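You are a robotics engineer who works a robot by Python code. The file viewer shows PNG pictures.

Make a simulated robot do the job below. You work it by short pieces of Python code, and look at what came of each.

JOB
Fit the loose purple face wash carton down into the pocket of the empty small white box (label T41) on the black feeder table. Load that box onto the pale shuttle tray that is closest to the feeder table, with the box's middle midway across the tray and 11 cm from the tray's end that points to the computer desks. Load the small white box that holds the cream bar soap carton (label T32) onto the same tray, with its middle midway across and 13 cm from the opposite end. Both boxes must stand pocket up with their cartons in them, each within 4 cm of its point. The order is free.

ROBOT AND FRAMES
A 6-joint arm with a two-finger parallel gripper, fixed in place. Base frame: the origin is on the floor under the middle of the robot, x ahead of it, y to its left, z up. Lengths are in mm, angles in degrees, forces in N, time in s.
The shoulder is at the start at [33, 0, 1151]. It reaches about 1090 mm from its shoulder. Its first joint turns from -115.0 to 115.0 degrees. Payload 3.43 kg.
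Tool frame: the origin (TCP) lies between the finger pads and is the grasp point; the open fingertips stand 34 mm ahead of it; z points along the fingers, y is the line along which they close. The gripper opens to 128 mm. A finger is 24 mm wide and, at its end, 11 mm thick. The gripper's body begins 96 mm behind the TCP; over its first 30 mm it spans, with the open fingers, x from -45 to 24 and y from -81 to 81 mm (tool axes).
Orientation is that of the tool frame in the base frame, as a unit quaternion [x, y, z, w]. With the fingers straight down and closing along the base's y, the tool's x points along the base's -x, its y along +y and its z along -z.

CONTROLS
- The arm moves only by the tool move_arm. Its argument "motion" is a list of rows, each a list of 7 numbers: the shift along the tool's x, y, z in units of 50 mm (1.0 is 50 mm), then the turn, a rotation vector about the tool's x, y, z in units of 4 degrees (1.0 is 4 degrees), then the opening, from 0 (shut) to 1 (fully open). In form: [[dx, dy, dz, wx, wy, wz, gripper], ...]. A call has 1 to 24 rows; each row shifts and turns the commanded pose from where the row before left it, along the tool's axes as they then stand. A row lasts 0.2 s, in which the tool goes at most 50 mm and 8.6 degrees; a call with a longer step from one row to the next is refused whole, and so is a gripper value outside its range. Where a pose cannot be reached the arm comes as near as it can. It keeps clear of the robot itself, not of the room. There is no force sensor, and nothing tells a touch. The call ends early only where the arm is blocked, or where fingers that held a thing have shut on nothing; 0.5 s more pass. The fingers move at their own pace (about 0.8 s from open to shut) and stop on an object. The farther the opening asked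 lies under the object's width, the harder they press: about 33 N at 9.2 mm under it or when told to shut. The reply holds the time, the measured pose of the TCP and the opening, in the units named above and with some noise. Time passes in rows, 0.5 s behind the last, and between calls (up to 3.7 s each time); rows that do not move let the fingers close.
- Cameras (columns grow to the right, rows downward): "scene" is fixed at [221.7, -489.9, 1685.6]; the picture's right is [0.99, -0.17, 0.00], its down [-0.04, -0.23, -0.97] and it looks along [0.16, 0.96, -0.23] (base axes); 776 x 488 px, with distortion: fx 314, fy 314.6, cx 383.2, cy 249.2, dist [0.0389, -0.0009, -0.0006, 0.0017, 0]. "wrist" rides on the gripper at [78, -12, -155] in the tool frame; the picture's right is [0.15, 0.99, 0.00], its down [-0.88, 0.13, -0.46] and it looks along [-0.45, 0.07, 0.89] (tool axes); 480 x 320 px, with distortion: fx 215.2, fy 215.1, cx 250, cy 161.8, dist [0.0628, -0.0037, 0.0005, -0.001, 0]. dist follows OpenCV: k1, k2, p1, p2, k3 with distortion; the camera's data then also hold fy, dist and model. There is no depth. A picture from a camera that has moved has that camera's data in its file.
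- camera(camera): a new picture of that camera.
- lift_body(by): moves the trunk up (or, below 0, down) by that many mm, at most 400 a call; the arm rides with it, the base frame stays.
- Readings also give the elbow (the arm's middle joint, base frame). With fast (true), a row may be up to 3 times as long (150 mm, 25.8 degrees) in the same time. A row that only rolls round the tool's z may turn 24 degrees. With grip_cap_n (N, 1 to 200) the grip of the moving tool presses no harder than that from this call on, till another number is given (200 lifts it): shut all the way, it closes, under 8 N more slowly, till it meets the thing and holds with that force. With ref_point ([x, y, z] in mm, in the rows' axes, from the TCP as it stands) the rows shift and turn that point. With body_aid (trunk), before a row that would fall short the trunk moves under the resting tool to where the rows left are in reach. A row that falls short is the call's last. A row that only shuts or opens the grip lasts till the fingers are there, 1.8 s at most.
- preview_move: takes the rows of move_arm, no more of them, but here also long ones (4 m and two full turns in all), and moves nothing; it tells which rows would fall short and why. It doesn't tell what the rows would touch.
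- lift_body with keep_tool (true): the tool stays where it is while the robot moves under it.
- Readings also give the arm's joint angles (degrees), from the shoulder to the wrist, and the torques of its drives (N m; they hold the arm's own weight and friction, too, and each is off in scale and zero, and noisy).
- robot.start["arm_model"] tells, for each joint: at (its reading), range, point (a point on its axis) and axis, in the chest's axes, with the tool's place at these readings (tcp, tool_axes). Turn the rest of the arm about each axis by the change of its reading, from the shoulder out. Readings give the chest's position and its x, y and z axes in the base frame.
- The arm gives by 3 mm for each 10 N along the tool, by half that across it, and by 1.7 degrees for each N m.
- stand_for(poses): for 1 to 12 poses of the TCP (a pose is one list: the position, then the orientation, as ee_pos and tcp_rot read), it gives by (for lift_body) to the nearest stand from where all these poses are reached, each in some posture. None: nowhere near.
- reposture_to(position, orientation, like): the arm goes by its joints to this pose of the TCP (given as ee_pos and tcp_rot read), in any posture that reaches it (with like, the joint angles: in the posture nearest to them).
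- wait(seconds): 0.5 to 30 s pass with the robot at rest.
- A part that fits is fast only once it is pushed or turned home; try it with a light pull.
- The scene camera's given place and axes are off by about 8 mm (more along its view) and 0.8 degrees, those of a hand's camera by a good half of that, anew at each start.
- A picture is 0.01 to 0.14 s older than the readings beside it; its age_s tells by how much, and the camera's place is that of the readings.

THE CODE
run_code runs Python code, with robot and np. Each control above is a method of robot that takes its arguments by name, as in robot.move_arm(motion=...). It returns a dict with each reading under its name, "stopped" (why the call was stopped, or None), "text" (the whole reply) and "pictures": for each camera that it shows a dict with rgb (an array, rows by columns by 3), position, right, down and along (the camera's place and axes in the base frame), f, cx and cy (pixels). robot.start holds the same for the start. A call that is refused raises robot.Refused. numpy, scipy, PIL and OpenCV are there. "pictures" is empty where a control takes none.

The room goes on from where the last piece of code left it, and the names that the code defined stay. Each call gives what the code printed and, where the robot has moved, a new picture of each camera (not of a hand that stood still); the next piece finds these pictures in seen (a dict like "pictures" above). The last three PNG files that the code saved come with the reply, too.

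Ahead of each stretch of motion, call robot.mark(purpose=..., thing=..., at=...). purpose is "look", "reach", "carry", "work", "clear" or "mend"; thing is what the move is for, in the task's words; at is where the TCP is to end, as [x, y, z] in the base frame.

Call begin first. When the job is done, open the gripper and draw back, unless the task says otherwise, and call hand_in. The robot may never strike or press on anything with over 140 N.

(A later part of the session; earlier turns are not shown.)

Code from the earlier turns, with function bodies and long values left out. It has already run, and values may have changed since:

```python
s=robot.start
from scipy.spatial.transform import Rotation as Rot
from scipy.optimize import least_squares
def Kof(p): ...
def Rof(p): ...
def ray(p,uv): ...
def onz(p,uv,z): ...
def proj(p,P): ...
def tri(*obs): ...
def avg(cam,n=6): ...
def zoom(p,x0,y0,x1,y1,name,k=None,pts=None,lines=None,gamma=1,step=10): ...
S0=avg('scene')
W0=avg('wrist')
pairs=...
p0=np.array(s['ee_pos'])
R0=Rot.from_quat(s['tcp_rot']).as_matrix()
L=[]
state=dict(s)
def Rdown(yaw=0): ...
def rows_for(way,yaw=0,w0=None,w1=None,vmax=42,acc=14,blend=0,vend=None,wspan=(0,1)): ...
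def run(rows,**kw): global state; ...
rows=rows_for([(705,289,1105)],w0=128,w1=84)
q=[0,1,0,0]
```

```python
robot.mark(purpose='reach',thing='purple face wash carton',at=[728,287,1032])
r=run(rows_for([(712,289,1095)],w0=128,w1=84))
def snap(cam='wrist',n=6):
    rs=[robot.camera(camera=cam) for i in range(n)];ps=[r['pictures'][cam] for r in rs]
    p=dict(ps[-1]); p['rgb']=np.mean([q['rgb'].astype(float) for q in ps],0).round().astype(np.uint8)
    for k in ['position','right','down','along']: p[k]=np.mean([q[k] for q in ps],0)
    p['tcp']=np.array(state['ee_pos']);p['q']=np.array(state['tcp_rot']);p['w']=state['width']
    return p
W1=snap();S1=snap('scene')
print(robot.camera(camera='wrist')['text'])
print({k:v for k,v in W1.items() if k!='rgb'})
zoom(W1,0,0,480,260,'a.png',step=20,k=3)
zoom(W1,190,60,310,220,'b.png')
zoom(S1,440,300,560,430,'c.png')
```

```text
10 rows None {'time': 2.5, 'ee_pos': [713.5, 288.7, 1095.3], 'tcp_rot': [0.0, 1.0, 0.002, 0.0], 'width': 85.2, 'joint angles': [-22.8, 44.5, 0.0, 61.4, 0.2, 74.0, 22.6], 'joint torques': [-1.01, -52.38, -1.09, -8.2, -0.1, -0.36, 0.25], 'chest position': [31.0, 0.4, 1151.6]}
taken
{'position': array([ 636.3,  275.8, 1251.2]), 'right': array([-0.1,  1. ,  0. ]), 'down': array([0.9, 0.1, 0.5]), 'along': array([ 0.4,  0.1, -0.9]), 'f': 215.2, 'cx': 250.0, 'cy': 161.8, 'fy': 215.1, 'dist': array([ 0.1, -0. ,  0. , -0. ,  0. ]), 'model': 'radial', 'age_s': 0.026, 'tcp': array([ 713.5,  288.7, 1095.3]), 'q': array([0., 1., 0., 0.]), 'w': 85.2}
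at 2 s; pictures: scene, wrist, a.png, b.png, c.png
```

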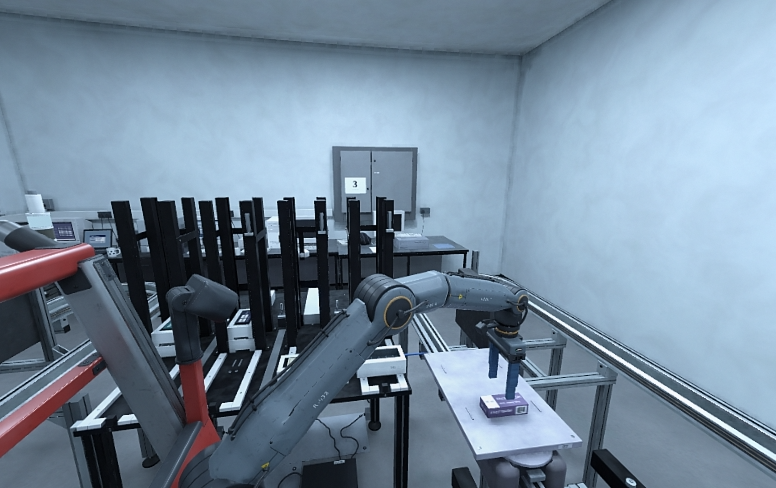

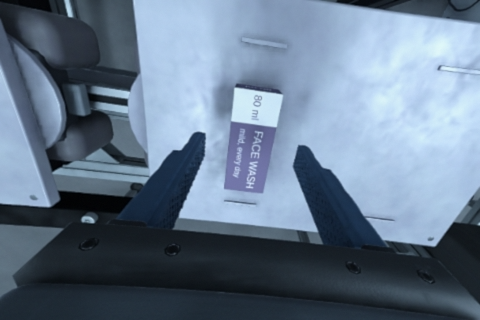

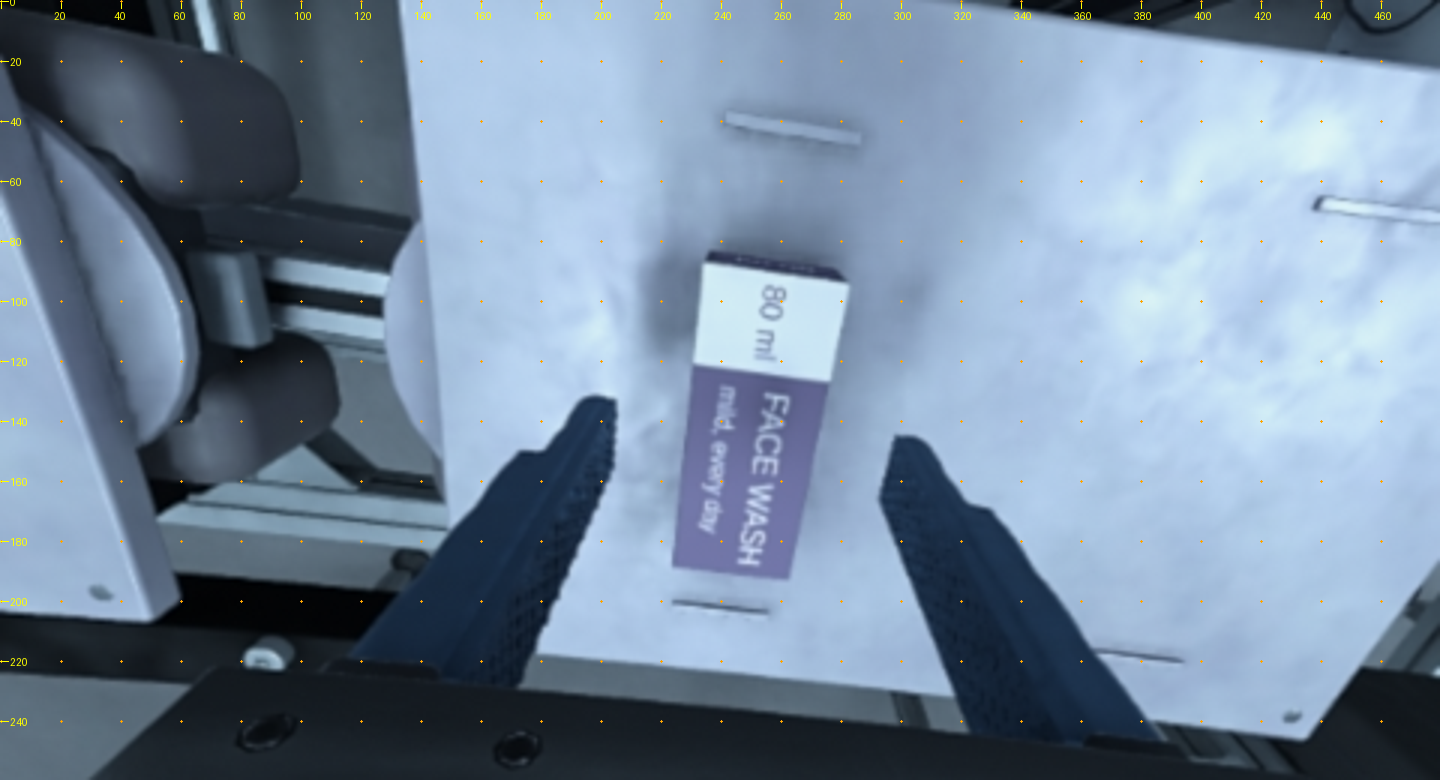

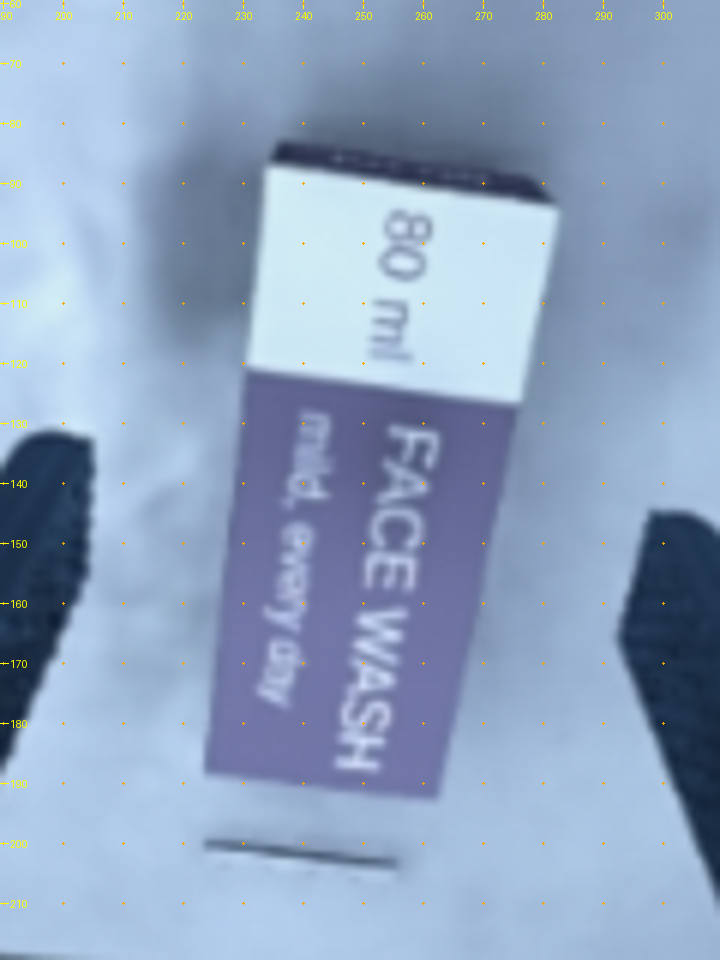

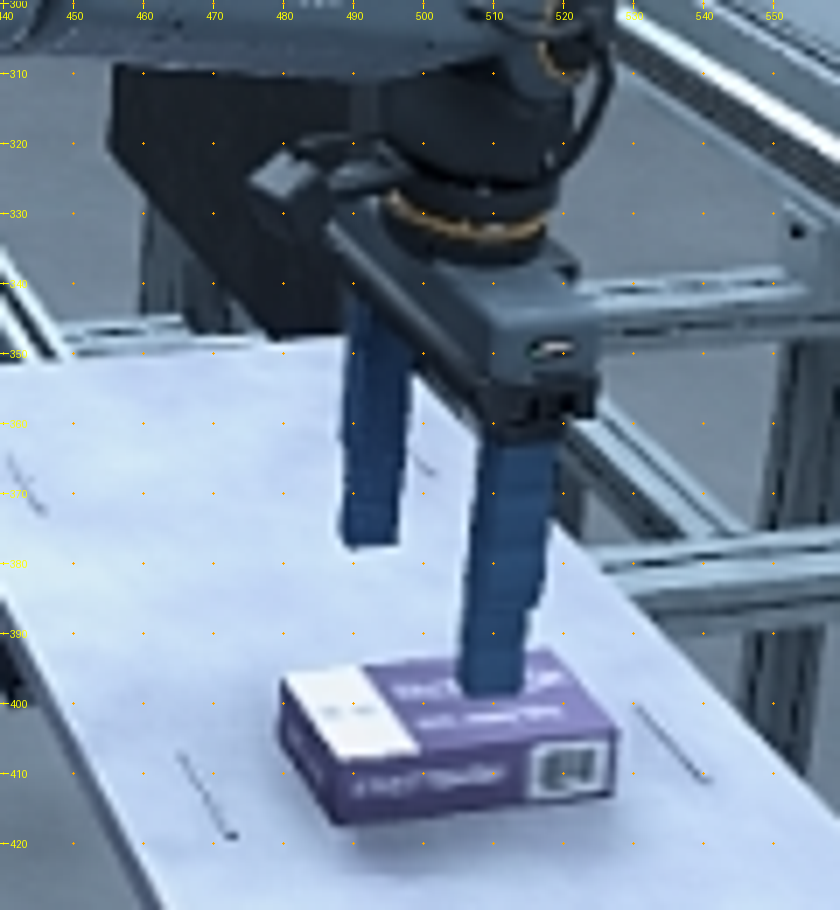

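```python
def corr(p,c):
    R=Rof(p);q=dict(p)
    q['position']=np.array(p['position'])+R.T@c[:3]
    R2=Rot.from_rotvec(np.radians(c[3:6])).as_matrix()@R
    q['right'],q['down'],q['along']=R2
    return q
for p in (S0,W0): p['tcp']=np.array(s['ee_pos']);p['q']=np.array(s['tcp_rot']);p['w']=128
par0=dict(**{f'w{i}':0. for i in range(6)},**{f's{i}':0. for i in range(6)},
 cx=728,cy=287,ca=0,cL=128,cW=54,cH=33,tz=975,tx=726,ty=386,ta=0,tL=304,tW=476,
 bx=403,by=662,ba=0,bL=197,bW=110,bz=968,bH=62,pL=162,pW=70,ft=8)
def rect(x,y,a,L,W,z,i,j):
    a=np.radians(a);return np.array([x+np.cos(a)*i*L/2-np.sin(a)*j*W/2,y+np.sin(a)*i*L/2+np.cos(a)*j*W/2,z])
def point(v,key,p):
    t=key[0]
    if t=='c': return rect(v['cx'],v['cy'],v['ca'],v['cL'],v['cW'],v['tz']+v['cH']*key[3],key[1],key[2])
    if t=='t': return rect(v['tx'],v['ty'],v['ta'],v['tL'],v['tW'],v['tz'],key[1],key[2])
    if t=='b': return rect(v['bx'],v['by'],v['ba'],v['bL'],v['bW'],v['bz']-v['bH']*(1-key[3]),key[1],key[2])
    if t=='p': return rect(v['bx'],v['by'],v['ba'],v['pL'],v['pW'],v['bz'],key[1],key[2])
    if t=='d': return rect(v['dx'],v['dy'],v['da'],v['bL'],v['bW'],v['bz']-v['bH']*(1-key[3]),key[1],key[2])
    if t=='e': return rect(v['dx'],v['dy'],v['da'],v['pL'],v['pW'],v['bz'],key[1],key[2])
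    if t=='f': return p['tcp']+Rot.from_quat(p['q']).apply([12*key[1],key[2]*(p['w']/2+key[3]*v['ft']),34])
    if t=='m': return np.array([v[key[1]+'_x'],v[key[1]+'_y'],v[key[1]+'_z']])
par0.update(dx=99,dy=670,da=0)
OBS=[(S0,{('b',-1,-1,1):(356.6,363.6),('b',1,-1,1):(405.6,359.0),('b',1,1,1):(399.8,344.5),('b',-1,1,1):(354,348.6),('b',-1,-1,0):(356.9,377.5),('b',1,-1,0):(405.3,372.6),
('p',-1,-1):(360.4,359.8),('p',1,-1):(399.8,356.1),('p',1,1):(396.5,347.4),('p',-1,1):(358.7,350.7),
('m','s1'):(363.4,378.8),('m','s2'):(399.9,375.1),('m','s3'):(388.8,343.2),
('c',-1,1,1):(479.7,395.6),('c',-1,-1,1):(487.9,408.2),('c',-1,-1,0):(487.3,417.5),('c',1,-1,1):(528,403.7),('c',1,1,1):(517.8,391.8),('c',1,-1,0):(527,413),
('t',-1,1):(423.3,353.2),('t',1,1):(493,347.3),('t',1,-1):(582,440.5),('t',-1,-1):(476,454.3),
('d',-1,-1,1):(276.3,371.3),('d',1,-1,1):(330.4,366.2),('d',1,1,1):(330.2,350.4),('d',-1,1,1):(280.7,354.8),('d',-1,-1,0):(277.4,386),('d',1,-1,0):(330.5,380.5),
('m','m1'):(472.6,419),('m','m2'):(465,407),('m','m3'):(446,373),('m','m5'):(540.7,411.3),('m','m6'):(530.2,400),('m','m8'):(494.3,359.7),('m','h'):(491.7,349.3),
('f',1,-1,1):(411,358.8),('f',-1,-1,1):(419.3,358.3)}),
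(S1,{('f',1,1,0):(488.6,378.2),('f',-1,1,0):(496.4,377.6),('f',1,-1,1):(505.6,399.3),('f',-1,-1,1):(514,398.7)}),
(W0,{('b',-1,-1,1):(421.3,32.5),('b',1,-1,1):(369.3,147.8),('b',1,1,1):(424.3,154.9),('b',-1,-1,0):(397.3,36.2),('b',1,-1,0):(356.2,137.5),
('p',-1,-1):(429.5,47.5),('p',1,-1):(384.3,141.3),('p',1,1):(418.8,145.5),('p',-1,1):(472.3,52.3),
('m','s1'):(385,50.9),('m','s2'):(355.4,126),('m','s3'):(465,139.4),
('c',-1,1,1):(218.2,209.7),('c',-1,-1,1):(192.8,207.3),('c',-1,-1,0):(196.7,198.2),('c',-1,1,0):(219.6,200.3),
('m','m1'):(197.7,180.7),('m','m2'):(221.5,183),('m','m3'):(298.5,192.3),
('f',1,-1,0):(180.8,128.9),('f',-1,-1,0):(181.3,152.5),('f',1,1,0):(320,147.5),('f',-1,1,0):(313.7,168.7)}),
(W1,{('c',-1,-1,1):(233.7,86.8),('c',-1,1,1):(282.8,93.8),('c',1,1,1):(262.5,192.7),('c',1,-1,1):(223.4,188.3),('c',-1,-1,0):(236,82.8),('c',-1,1,0):(278.6,89),
('t',1,1):(435.3,246.3),('m','h'):(430.3,238.3),('m','m1'):(241.3,38.5),('m','m2'):(286.5,46),('m','m3'):(438,67.5),('m','m5'):(223.5,200),('m','m6'):(255.6,203.4),('m','m8'):(394,219.7),
('f',1,-1,0):(205.2,132.3),('f',-1,-1,0):(204.2,155.5),('f',1,1,0):(297.7,144.4),('f',-1,1,0):(292.3,165.7)})]
def C(p,v=None):
    v=v or V;n='s' if p['f']>300 else 'w'
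    return corr(p,np.array([v[f'{n}{i}'] for i in range(6)]))
def BA(show=True,fw=1):
    global V
    ms={}
    for p,o in OBS:
        for k,uv in o.items():
            if k[0]=='m': ms.setdefault(k[1],[]).append((p,uv))
    for m,ob in ms.items():
        if m+'_x' not in par0:
            P=tri(*ob)[0]
            for a,x in zip('xyz',P): par0[m+'_'+a]=x
    names=list(par0)
    def res(x,pr=False):
        v=dict(zip(names,x));out=[]
        for p,o in OBS:
            e=proj(C(p,v),[point(v,k,p) for k in o])-np.array(list(o.values()))
            if pr: print('rms',np.sqrt((e**2).mean()).round(2),[(k,ee.round(1)) for k,ee in zip(o,e) if np.abs(ee).max()>.9])
            w=np.array([fw if k[0]=='f' else 1 for k in o])[:,None]
            out+=list((e*w).ravel()/.5)
        out+=[v[f'w{i}']/3 for i in range(3)]+[v[f'w{i}']/.4 for i in range(3,6)]+[v[f's{i}']/7 for i in range(3)]+[v[f's{i}']/.7 for i in range(3,6)]+[(v['ft']-8)/2]
        return np.array(out)
    so=least_squares(res,[float(par0[n]) for n in names],loss='soft_l1',x_scale='jac')
    V=dict(zip(names,so.x));sd=np.sqrt(np.diag(np.linalg.pinv(so.jac.T@so.jac)))
    res(so.x,True)
    print(', '.join(f'{n}={V[n]:.1f}±{e:.1f}' for n,e in zip(names,sd) if '_' not in n or n.endswith('_z')))
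BA(fw=.001);BA()
```

```text
rms 0.22 [(('f', 1, -1, 1), array([-1. ,  0.1])), (('f', -1, -1, 1), array([-0.9, -0.1]))]
rms 0.77 [(('f', 1, -1, 1), array([-1.1, -0.3])), (('f', -1, -1, 1), array([-1.6, -0.5]))]
rms 0.97 [(('f', 1, -1, 0), array([ 2.6, -3.2])), (('f', -1, -1, 0), array([ 2. , -2.7])), (('f', 1, 1, 0), array([-0.1, -2.9])), (('f', -1, 1, 0), array([-0.8, -2. ]))]
rms 1.19 [(('f', 1, -1, 0), array([ 2.6, -3.6])), (('f', -1, -1, 0), array([ 2.3, -3.1])), (('f', 1, 1, 0), array([ 1. , -3.2])), (('f', -1, 1, 0), array([ 0.4, -2. ]))]
w0=-0.8±3.1, w1=-1.1±3.2, w2=-0.8±3.0, w3=-0.4±0.2, w4=0.1±0.2, w5=-0.3±0.2, s0=7.7±5.8, s1=-0.4±4.6, s2=15.8±5.1, s3=0.1±0.2, s4=0.1±0.2, s5=0.3±0.2, cx=731.9±3.3, cy=289.7±3.3, ca=0.2±0.3, cL=127.2±0.9, cW=51.7±0.6, cH=32.5±1.1, tz=982.5±3.8, tx=729.9±3.6, ty=386.7±4.1, ta=0.1±0.4, tL=300.6±2.3, tW=467.6±4.0, bx=405.4±3.9, by=653.2±4.6, ba=0.2±0.3, bL=193.0±1.4, bW=110.0±1.7, bz=977.5±4.5, bH=60.1±1.2, pL=158.6±1.4, pW=67.0±1.2, ft=8.0±2.0, dx=112.8±4.6, dy=652.0±5.4, da=0.0±0.7, s1_z=916.7±5.7, s2_z=916.6±5.7, s3_z=918.7±9.4, m1_z=982.0±3.7, m2_z=980.6±3.7, m3_z=981.2±3.6, m5_z=982.3±4.2, m6_z=981.6±4.3, m8_z=987.0±8.3, h_z=987.4±12.8
rms 0.17 []
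rms 0.29 []
rms 0.32 [(('f', -1, 1, 0), array([-1.2,  0.7]))]
rms 0.27 []
w0=0.3±0.7, w1=-5.0±0.7, w2=1.7±0.8, w3=-0.1±0.2, w4=0.1±0.2, w5=-0.5±0.2, s0=3.2±3.3, s1=1.1±3.6, s2=21.2±3.2, s3=0.1±0.2, s4=-0.1±0.2, s5=0.3±0.2, cx=730.0±0.6, cy=290.7±0.4, ca=0.0±0.2, cL=126.5±0.8, cW=51.3±0.5, cH=32.1±1.1, tz=981.3±1.6, tx=728.5±1.3, ty=387.6±1.8, ta=-0.0±0.3, tL=300.2±2.0, tW=465.9±3.2, bx=405.6±1.2, by=653.9±2.5, ba=0.2±0.2, bL=192.6±1.3, bW=109.8±1.6, bz=975.5±2.7, bH=59.9±1.2, pL=158.2±1.3, pW=66.8±1.1, ft=9.6±1.4, dx=113.9±2.1, dy=652.9±3.5, da=-0.1±0.6, s1_z=914.9±4.4, s2_z=914.7±4.4, s3_z=914.9±8.6, m1_z=980.2±1.7, m2_z=978.7±1.8, m3_z=978.8±1.7, m5_z=980.9±2.4, m6_z=980.4±2.6, m8_z=986.0±7.3, h_z=985.8±11.9
at 2 s; pictures: none, as the robot has not moved
```

```python
robot.mark(purpose='reach',thing='purple face wash carton',at=[730,290.7,1037])
rows=rows_for([(730,290.7,1037)],w1=85)
rows+=[[0,0,0,0,0,0,0]]
r=run(rows,grip_cap_n=16)
W2=snap();S2=snap('scene')
zoom(W2,170,50,330,240,'a.png',gamma=.8)
zoom(S2,460,350,550,430,'b.png')
```

```text
5 rows None {'time': 5.6, 'ee_pos': [727.9, 290.6, 1036.1], 'tcp_rot': [-0.001, 1.0, -0.003, -0.002], 'width': 51.2, 'joint angles': [-22.8, 49.6, 0.0, 60.4, -0.3, 70.2, 22.7], 'joint torques': [-0.63, -52.47, -1.08, -8.64, 0.0, -0.34, 0.29], 'chest position': [31.0, 0.4, 1151.6]}
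at 6 s; pictures: scene, wrist, a.png, b.png
```

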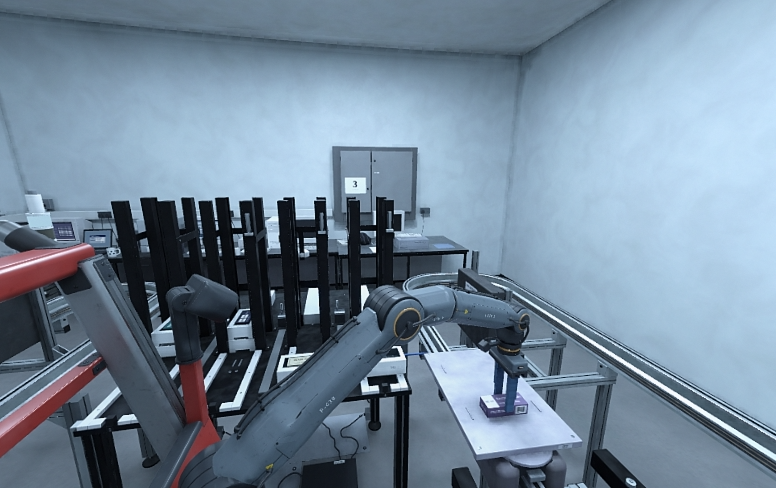

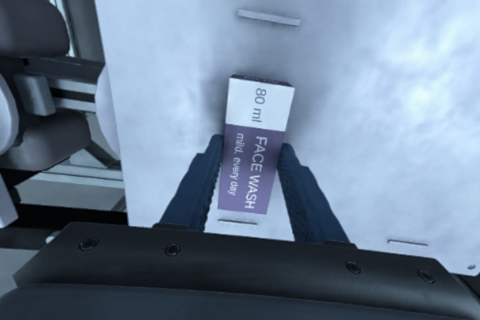

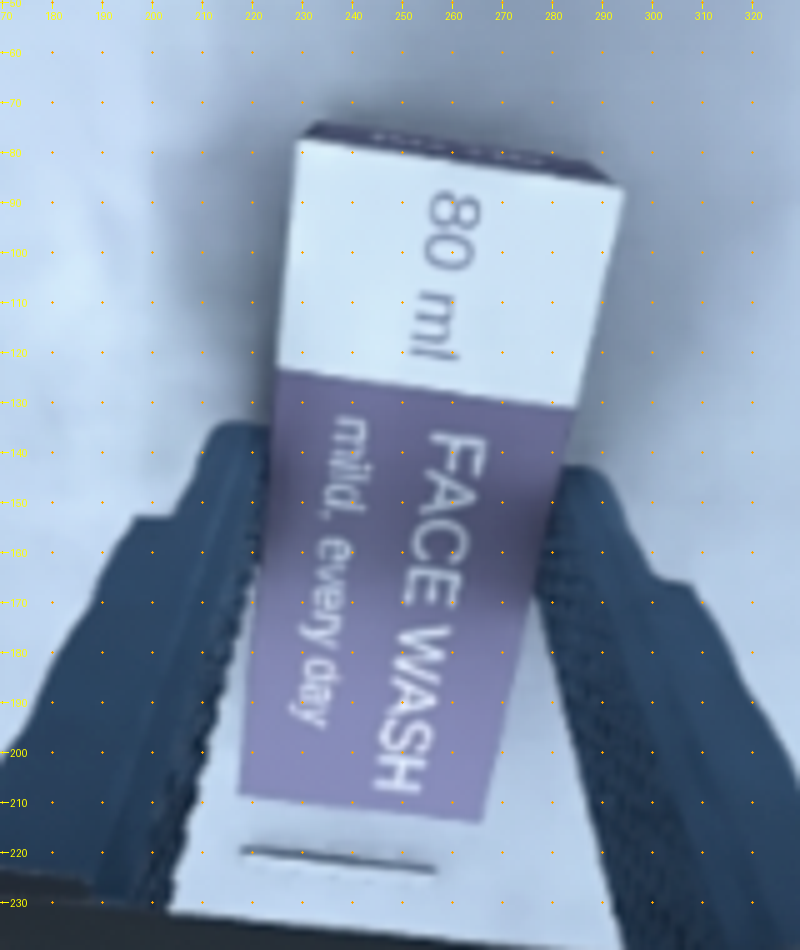

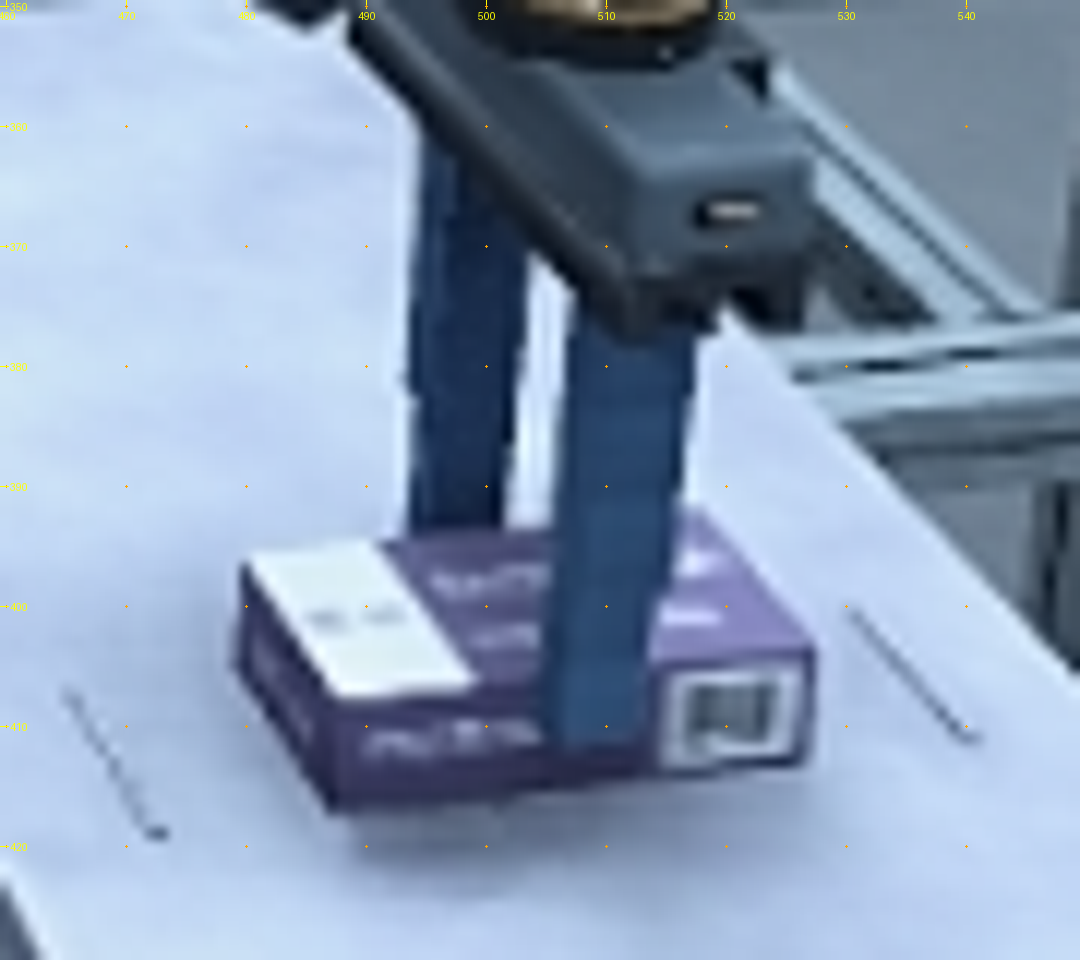

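```python
OBS.append((W2,{('c',-1,-1,1):(228.7,77.5),('c',-1,1,1):(294.6,87),('c',1,1,1):(266,214),('c',1,-1,1):(217.2,208.4),('c',-1,-1,0):(232.7,73.8),('c',-1,1,0):(287.7,81.5),('m','m5'):(217.5,219.3),('m','m6'):(256.8,223.4)}))
OBS.append((S2,{('f',1,-1,1):(505,412.3),('f',-1,-1,1):(513.2,411.5)}))
BA()
# the commanded pose persists between calls: track it
CMD={'p':np.array([728.3,290.8,1036.4]),'r':Rot.from_quat([-0.001,1,-0.0025,-0.0015])}
_rows_for=rows_for
def rows_for(way,rot=None,**kw):
    global state,Rdown
    keep=state;kd=Rdown
    state={'ee_pos':CMD['p'],'tcp_rot':CMD['r'].as_quat()}
    if rot is not None: Rdown=lambda yaw=0: rot
    try: return _rows_for(way,**kw)
    finally: state=keep;Rdown=kd
def run(rows,**kw):
    global state
    r=robot.move_arm(motion=rows,**kw);state=r
    for x in rows:
        CMD['p']=CMD['p']+CMD['r'].apply(np.array(x[:3])*50);CMD['r']=CMD['r']*Rot.from_rotvec(np.radians(np.array(x[3:6])*4))
    print(len(rows),'rows',r['stopped'],'cmd',CMD['p'],{k:r[k] for k in ['time','ee_pos','tcp_rot','width','joint angles','joint torques','chest position']})
    if r['stopped']: CMD['p']=np.array(r['ee_pos']);CMD['r']=Rot.from_quat(r['tcp_rot'])
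    return r
rows=rows_for([(728,291,1105),(425,630,1105),(404,653.5,1062)],w1=0,blend=[45,45])
print(len(rows),robot.preview_move(motion=rows)['text'])
robot.mark(purpose='carry',thing='purple face wash carton',at=[404,654,1012])
r=run(rows)
W3=snap();S3=snap('scene')
zoom(W3,150,30,350,240,'a.png',gamma=.8)
zoom(S3,330,300,430,400,'b.png')
```

```text
rms 0.19 []
rms 0.26 []
rms 0.33 [(('f', -1, 1, 0), array([-1.3,  0.6]))]
rms 0.37 []
rms 0.39 [(('c', -1, -1, 0), array([-0.9, -0.9]))]
rms 0.24 []
w0=-0.3±0.5, w1=-5.4±0.6, w2=1.7±0.8, w3=0.0±0.1, w4=-0.1±0.1, w5=-0.6±0.2, s0=3.1±3.2, s1=3.3±3.5, s2=20.1±3.0, s3=-0.0±0.2, s4=-0.1±0.2, s5=0.3±0.1, cx=730.7±0.6, cy=291.4±0.3, ca=0.1±0.2, cL=126.4±0.7, cW=50.8±0.4, cH=32.4±1.1, tz=980.3±1.4, tx=729.9±1.3, ty=389.8±1.6, ta=-0.1±0.3, tL=300.7±2.1, tW=468.6±2.9, bx=406.1±1.1, by=655.2±2.4, ba=0.2±0.2, bL=192.8±1.2, bW=110.2±1.6, bz=975.9±2.8, bH=59.8±1.2, pL=158.5±1.3, pW=67.1±1.1, ft=10.1±1.3, dx=114.2±2.0, dy=654.3±3.3, da=-0.1±0.6, s1_z=915.2±4.4, s2_z=914.9±4.4, s3_z=915.0±8.7, m1_z=980.1±1.6, m2_z=978.8±1.7, m3_z=979.4±1.7, m5_z=980.5±2.2, m6_z=980.2±2.3, m8_z=985.7±7.3, h_z=984.6±11.8
16 every row is in reach
16 rows None cmd [ 404.   653.5 1062. ] {'time': 9.4, 'ee_pos': [402.9, 653.4, 1060.7], 'tcp_rot': [-0.001, 1.0, -0.001, 0.001], 'width': 51.3, 'joint angles': [-60.5, 48.1, 0.0, 59.8, -0.2, 72.2, 60.4], 'joint torques': [-0.26, -53.96, -0.84, -8.53, 0.1, -0.34, 0.16], 'chest position': [31.0, 0.5, 1151.6]}
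at 9 s; pictures: scene, wrist, a.png, b.png
```

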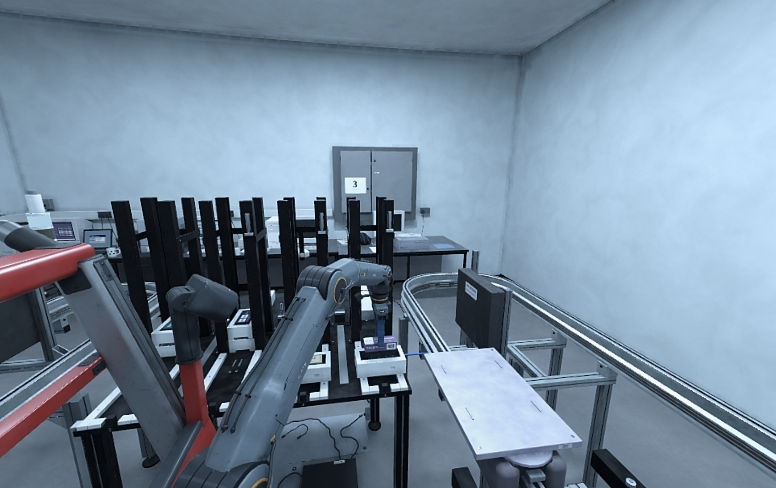

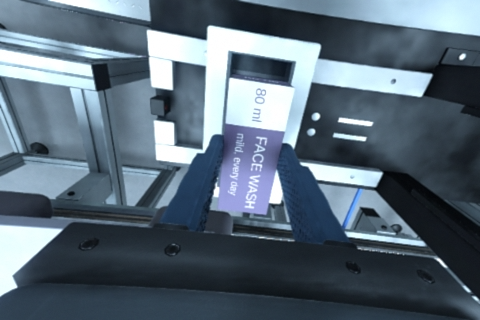

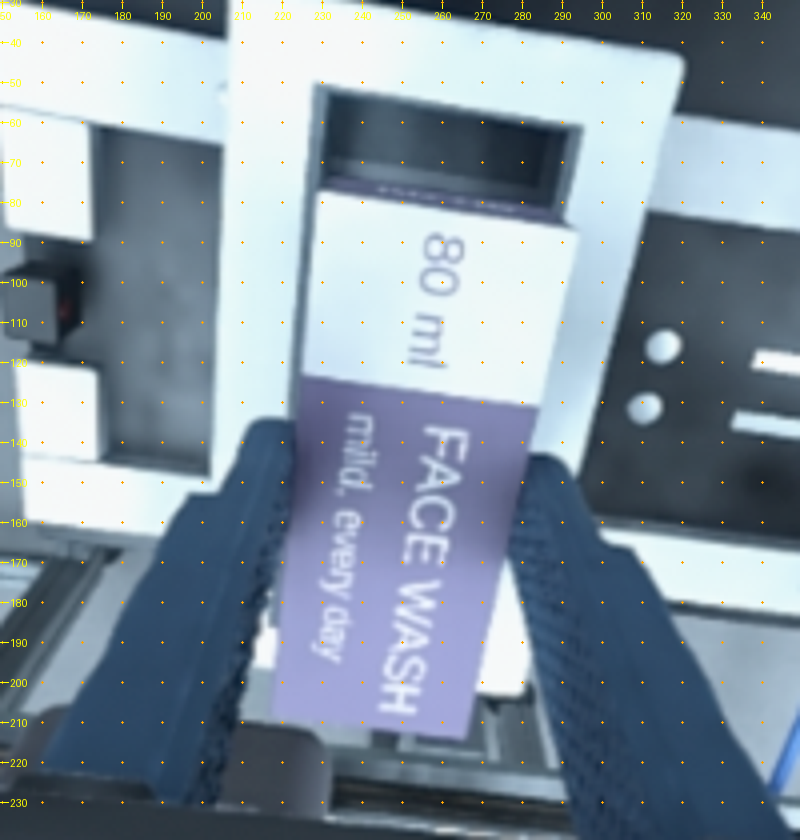

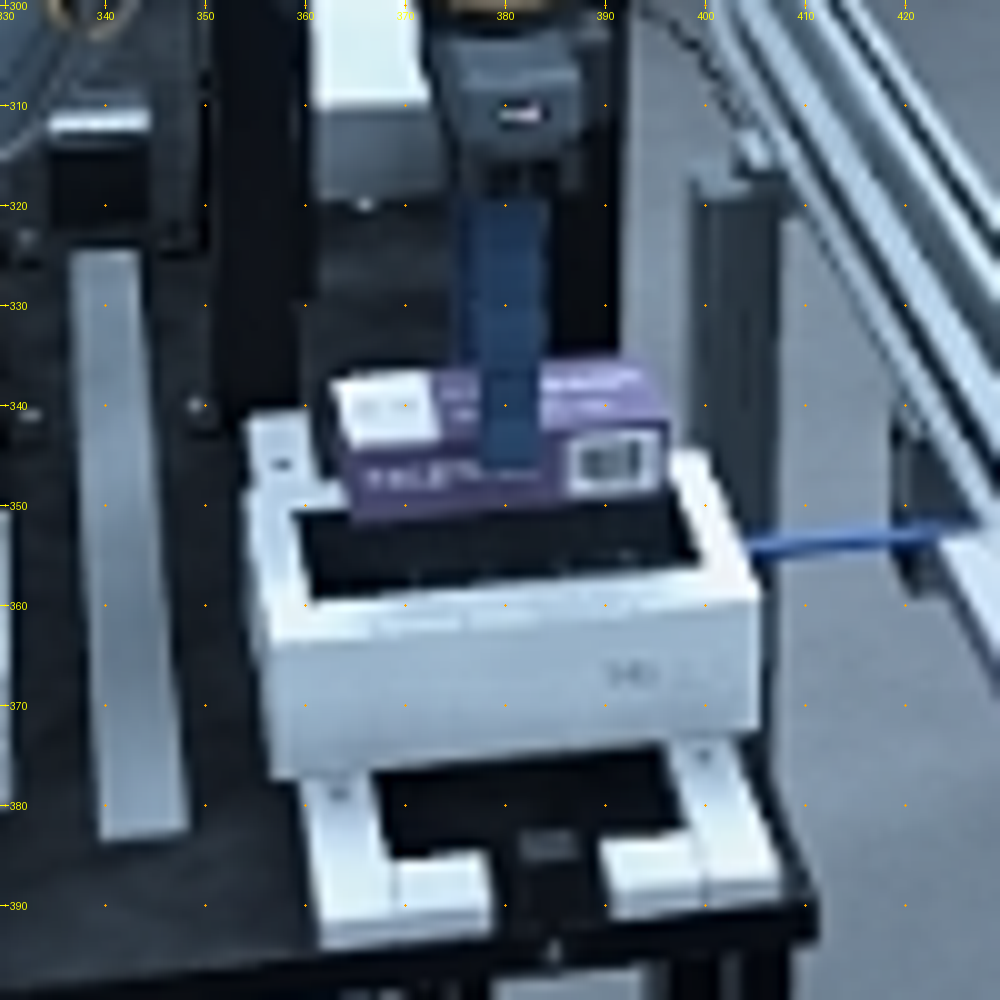

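```python
OBS.append((W3,{('p',-1,-1):(227.8,50),('p',-1,1):(295.4,60.6),('b',-1,1,1):(321.3,43),('b',-1,-1,1):(207,25.5),('b',1,1,1):(281,203.5),('m','s3'):(352.3,177)}))
OBS.append((S3,{('f',1,-1,1):(377.4,346.8),('f',-1,-1,1):(383.6,346.4)}))
BA()
def loop(t,top=1): return [point(V,(t,i,j,top),None) for i,j in [(-1,-1),(1,-1),(1,1),(-1,1),(-1,-1)]]
zoom(C(W3),140,10,420,220,'a.png',lines=[loop('b'),loop('p')])
for z in [950,945,940,935,930]: print(z,onz(C(W0),(446,65.3),z),onz(C(W0),(410,130.5),z),onz(C(W0),(452,53),z))
for uv in [(228.7,77),(294.4,86.8),(266,214),(217.2,208.4)]: print(onz(C(W3),uv,W3['tcp'][2]-23.5))
```

```text
rms 0.19 []
rms 0.28 []
rms 0.36 [(('f', -1, 1, 0), array([-1.3,  0.6]))]
rms 0.38 []
rms 0.39 []
rms 0.27 []
rms 0.27 []
rms 0.3 []
w0=-0.5±0.4, w1=-5.1±0.4, w2=1.7±0.8, w3=-0.1±0.1, w4=-0.2±0.1, w5=-0.6±0.1, s0=3.4±2.8, s1=2.6±3.0, s2=18.5±2.3, s3=0.0±0.2, s4=-0.1±0.1, s5=0.3±0.1, cx=730.8±0.6, cy=291.4±0.3, ca=0.1±0.2, cL=126.6±0.7, cW=50.9±0.4, cH=32.5±1.0, tz=979.7±1.3, tx=730.0±1.2, ty=390.1±1.5, ta=-0.1±0.2, tL=301.4±2.0, tW=469.2±2.4, bx=405.6±0.5, by=656.5±0.4, ba=0.4±0.2, bL=193.9±0.7, bW=109.6±0.7, bz=974.5±1.2, bH=60.5±1.0, pL=159.4±0.7, pW=67.6±0.6, ft=10.3±1.3, dx=112.7±1.3, dy=655.4±2.2, da=-0.1±0.6, s1_z=913.6±3.9, s2_z=913.7±4.1, s3_z=915.3±2.7, m1_z=979.6±1.5, m2_z=978.3±1.7, m3_z=979.1±1.6, m5_z=980.1±2.2, m6_z=979.9±2.3, m8_z=985.1±7.2, h_z=984.1±11.7
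950 [346.1 682.  950. ] [464.2 680.3 950. ] [327.7 680.8 950. ]
945 [345.9 686.1 945. ] [465.4 684.4 945. ] [327.3 684.9 945. ]
940 [345.7 690.2 940. ] [466.6 688.4 940. ] [326.8 688.9 940. ]
935 [345.5 694.2 935. ] [467.8 692.5 935. ] [326.4 693.  935. ]
930 [345.2 698.3 930. ] [468.9 696.5 930. ] [325.9 697.  930. ]
[ 342.8  629.5 1037.2]
[ 342.8  680.9 1037.2]
[ 471.6  681.  1037.2]
[ 471.   629.7 1037.2]
at 9 s; pictures: a.png
```

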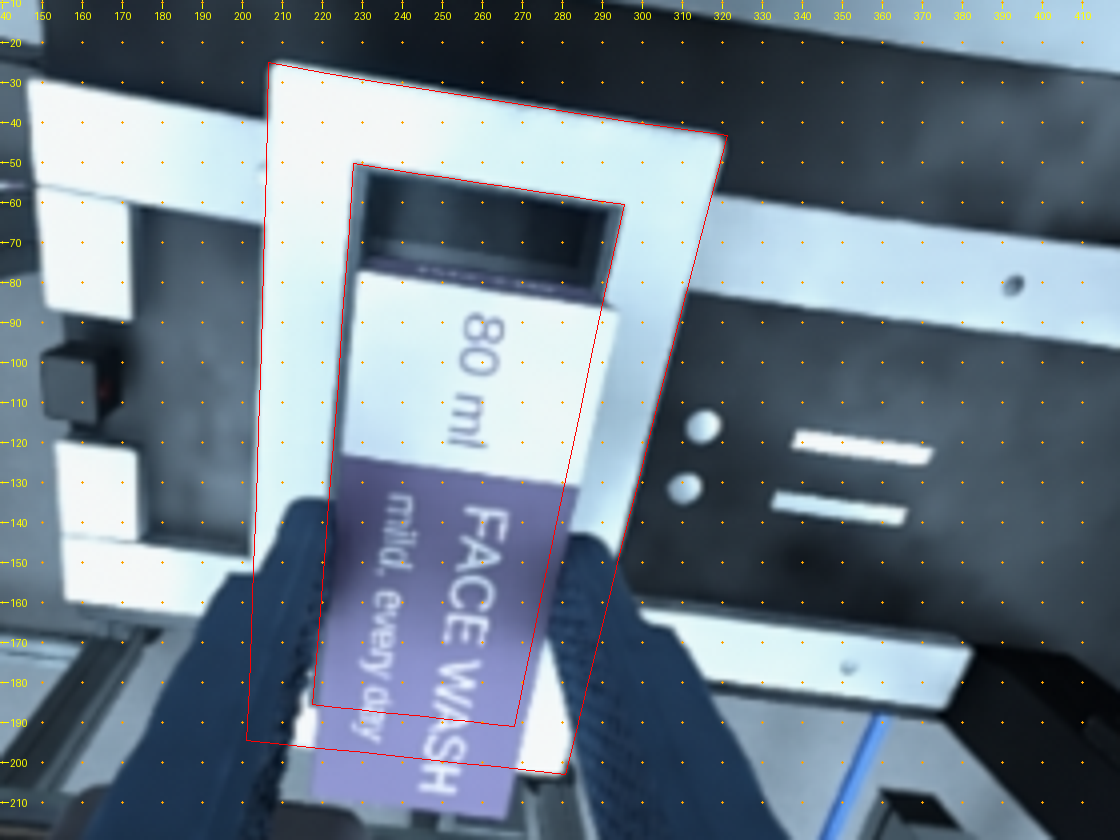

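```python
robot.mark(purpose='carry',thing='purple face wash carton',at=[403,655,1010])
r=run(rows_for([(403.2,654.8,1011.2)],yaw=0.3,w1=0,acc=7))
W4=snap();S4=snap('scene')
zoom(C(W4),140,0,420,240,'a.png',lines=[loop('b'),loop('p')])
zoom(S4,330,300,430,400,'b.png')
def lean(a,yaw=0): return Rot.from_euler('z',yaw,degrees=True)*Rot.from_euler('y',-a,degrees=True)*Rot.from_quat([0,1,0,0])
for a in [10,15,20]:
    q=lean(a).as_quat().tolist()
    print(a,lean(a).apply([0,0,100]),robot.stand_for(poses=[[403,656,965]+q,[727,515,1032]+q,[727,515,1080]+q])['text'])
q=[0,1,0,0]
print(robot.stand_for(poses=[[112,656,960]+q,[112,656,1090]+q,[730,285,1026]+q,[730,285,1130]+q])['text'])
```

```text
6 rows None cmd [ 403.2  654.8 1011.2] {'time': 11.0, 'ee_pos': [403.3, 655.1, 1009.4], 'tcp_rot': [-0.001, 1.0, -0.001, 0.001], 'width': 51.3, 'joint angles': [-60.5, 50.5, 0.0, 62.4, -0.1, 67.1, 60.5], 'joint torques': [-0.75, -55.15, -1.1, -8.8, 0.08, -0.37, 0.29], 'chest position': [31.0, 0.6, 1151.6]}
10 [ 17.4   0.  -98.5] by: None
15 [ 25.9   0.  -96.6] by: None
20 [ 34.2   0.  -94. ] by: None
by: None
at 11 s; pictures: scene, wrist, a.png, b.png
```

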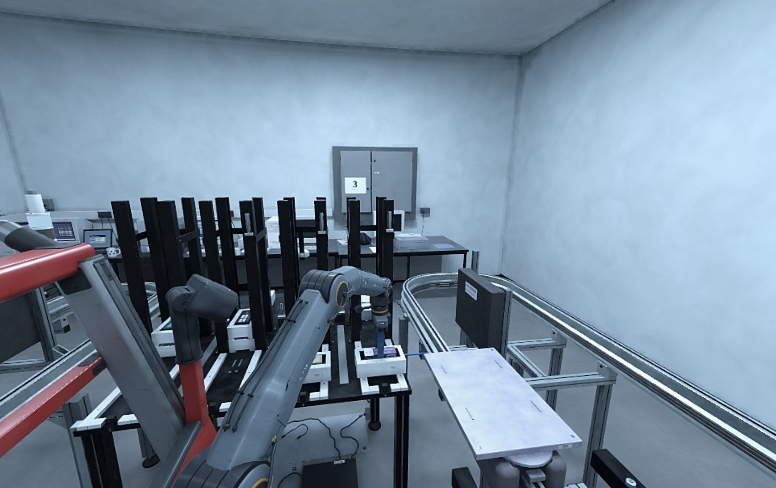

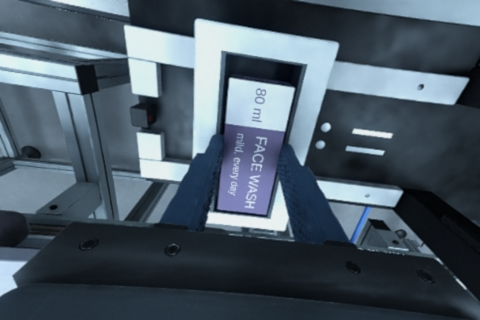

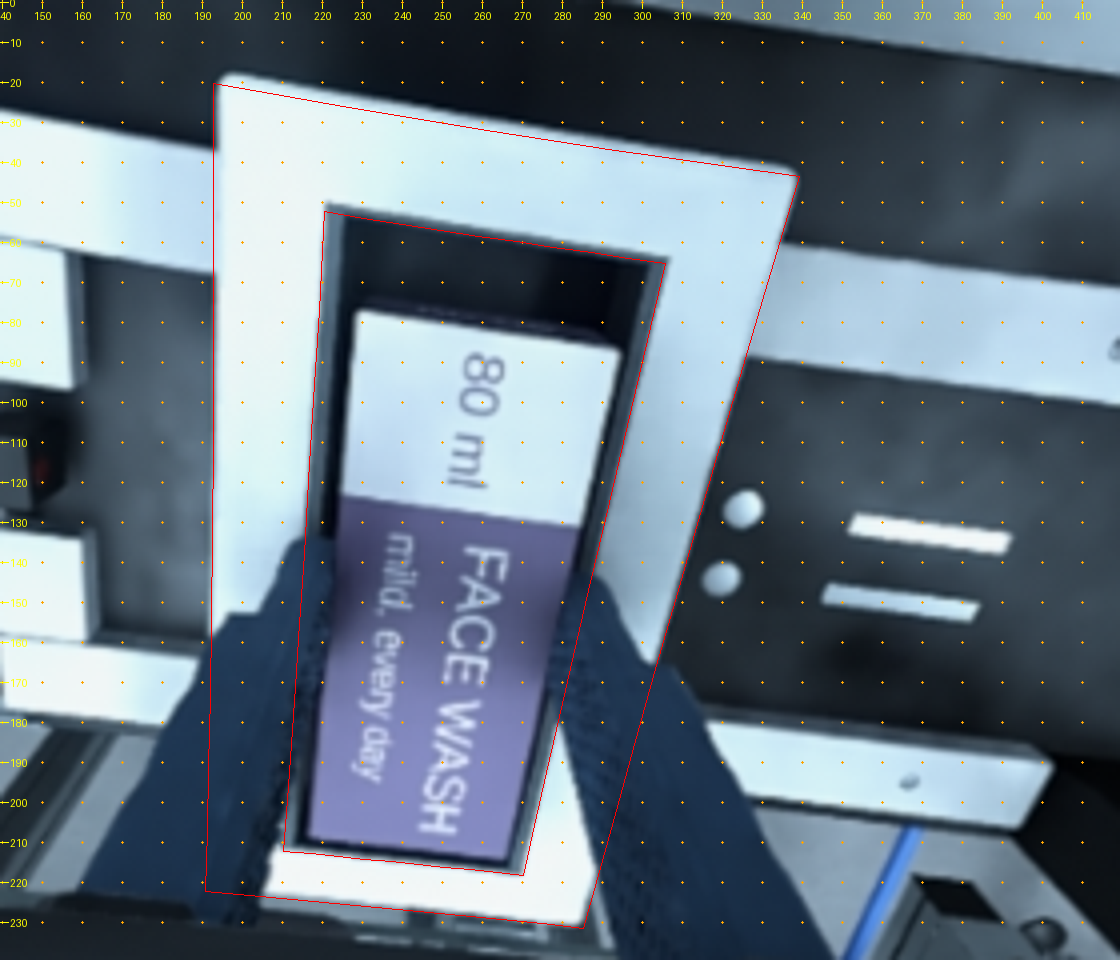

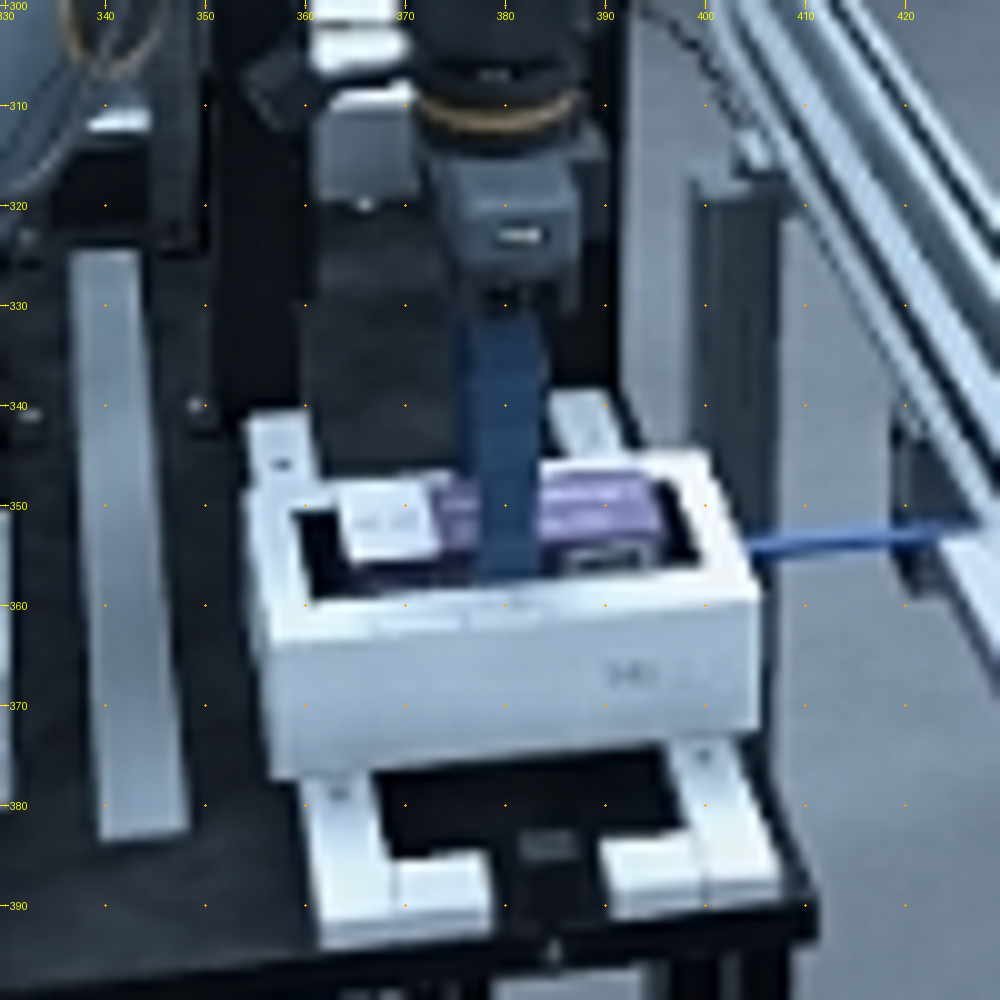

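```python
def longrows(poses,g=0):
    p,r=CMD['p'],CMD['r'];rows=[]
    for q,r1 in poses:
        q=np.array(q,float)
        rows.append([*map(float,r.inv().apply(q-p)/50),*map(float,np.degrees((r.inv()*r1).as_rotvec())/4),g]);p,r=q,r1
    return rows
for a in [0,10,15,20,25]:
    R=lean(a)
    print(a,robot.preview_move(motion=longrows([((403,656,965),R),((403,656,1085),R),((727,515,1085),R),((727,515,1030),R)]))['text'])
R=lean(0)
print(robot.preview_move(motion=longrows([((403,656,1085),R),((112,656,1085),R),((112,656,960),R),((112,656,1090),R),((730,285,1090),R),((730,285,1026),R),((730,285,1130),R)]))['text'])
```

```text
0 would fall short: row 3, 4 (row 3: the arm is stretched; short by 83.0 mm and 0.0 degrees; no clear posture reaches the last pose from here; it does with the tool turned by [21.0, -21.0, 0.0] degrees about the base axes; with body_aid the robot looks for a place from which the rows are in reach)
10 would fall short: row 3 (row 3: the arm is stretched; short by 7.0 mm and 0.0 degrees; another posture of the arm reaches the last pose; with body_aid the robot looks for a place from which the rows are in reach)
15 every row is in reach
20 every row is in reach
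25 every row is in reach
would fall short: row 2, 3, 4, 5 (row 2: the arm would meet the robot's body; short by 65.0 mm and 0.0 degrees; another posture of the arm reaches the last pose; with body_aid the robot looks for a place from which the rows are in reach)
at 11 s; pictures: scene, wrist
```

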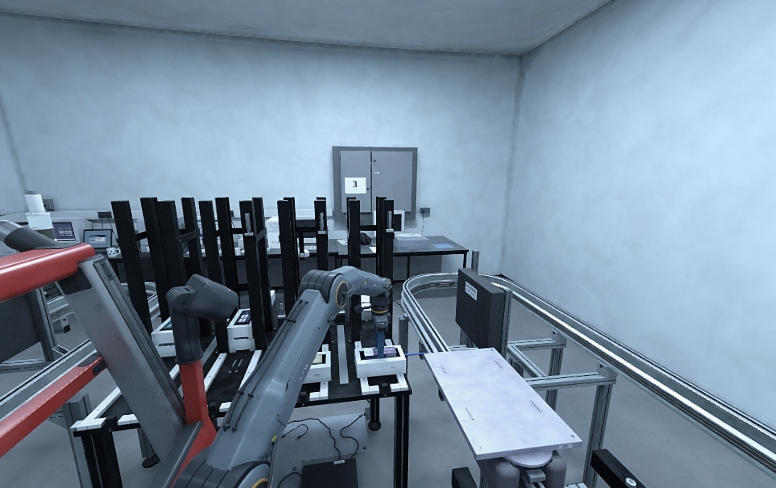

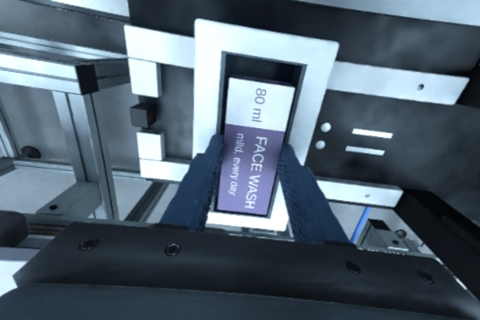

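```python
robot.mark(purpose='clear',thing='purple face wash carton',at=[400,656,1030])
rows=[[0,0,0,0,0,0,58/128]]+rows_for([(398,656,1030)],rot=lean(10,0.3),w0=58,w1=128,acc=3.5)
r=run(rows)
W5=snap();S5=snap('scene')
zoom(C(W5),140,0,420,240,'a.png',lines=[loop('b'),loop('p')])
zoom(S5,330,300,430,400,'b.png')
```

```text
6 rows None cmd [ 398.  656. 1030.] {'time': 13.1, 'ee_pos': [396.9, 656.9, 1029.6], 'tcp_rot': [-0.003, 0.996, -0.001, 0.088], 'width': 127.5, 'joint angles': [-63.9, 46.1, 0.0, 68.2, -10.4, 61.7, 68.3], 'joint torques': [-0.76, -51.23, -0.56, -8.21, -0.05, -0.32, 0.26], 'chest position': [31.0, 0.5, 1151.6]}
at 13 s; pictures: scene, wrist, a.png, b.png
```

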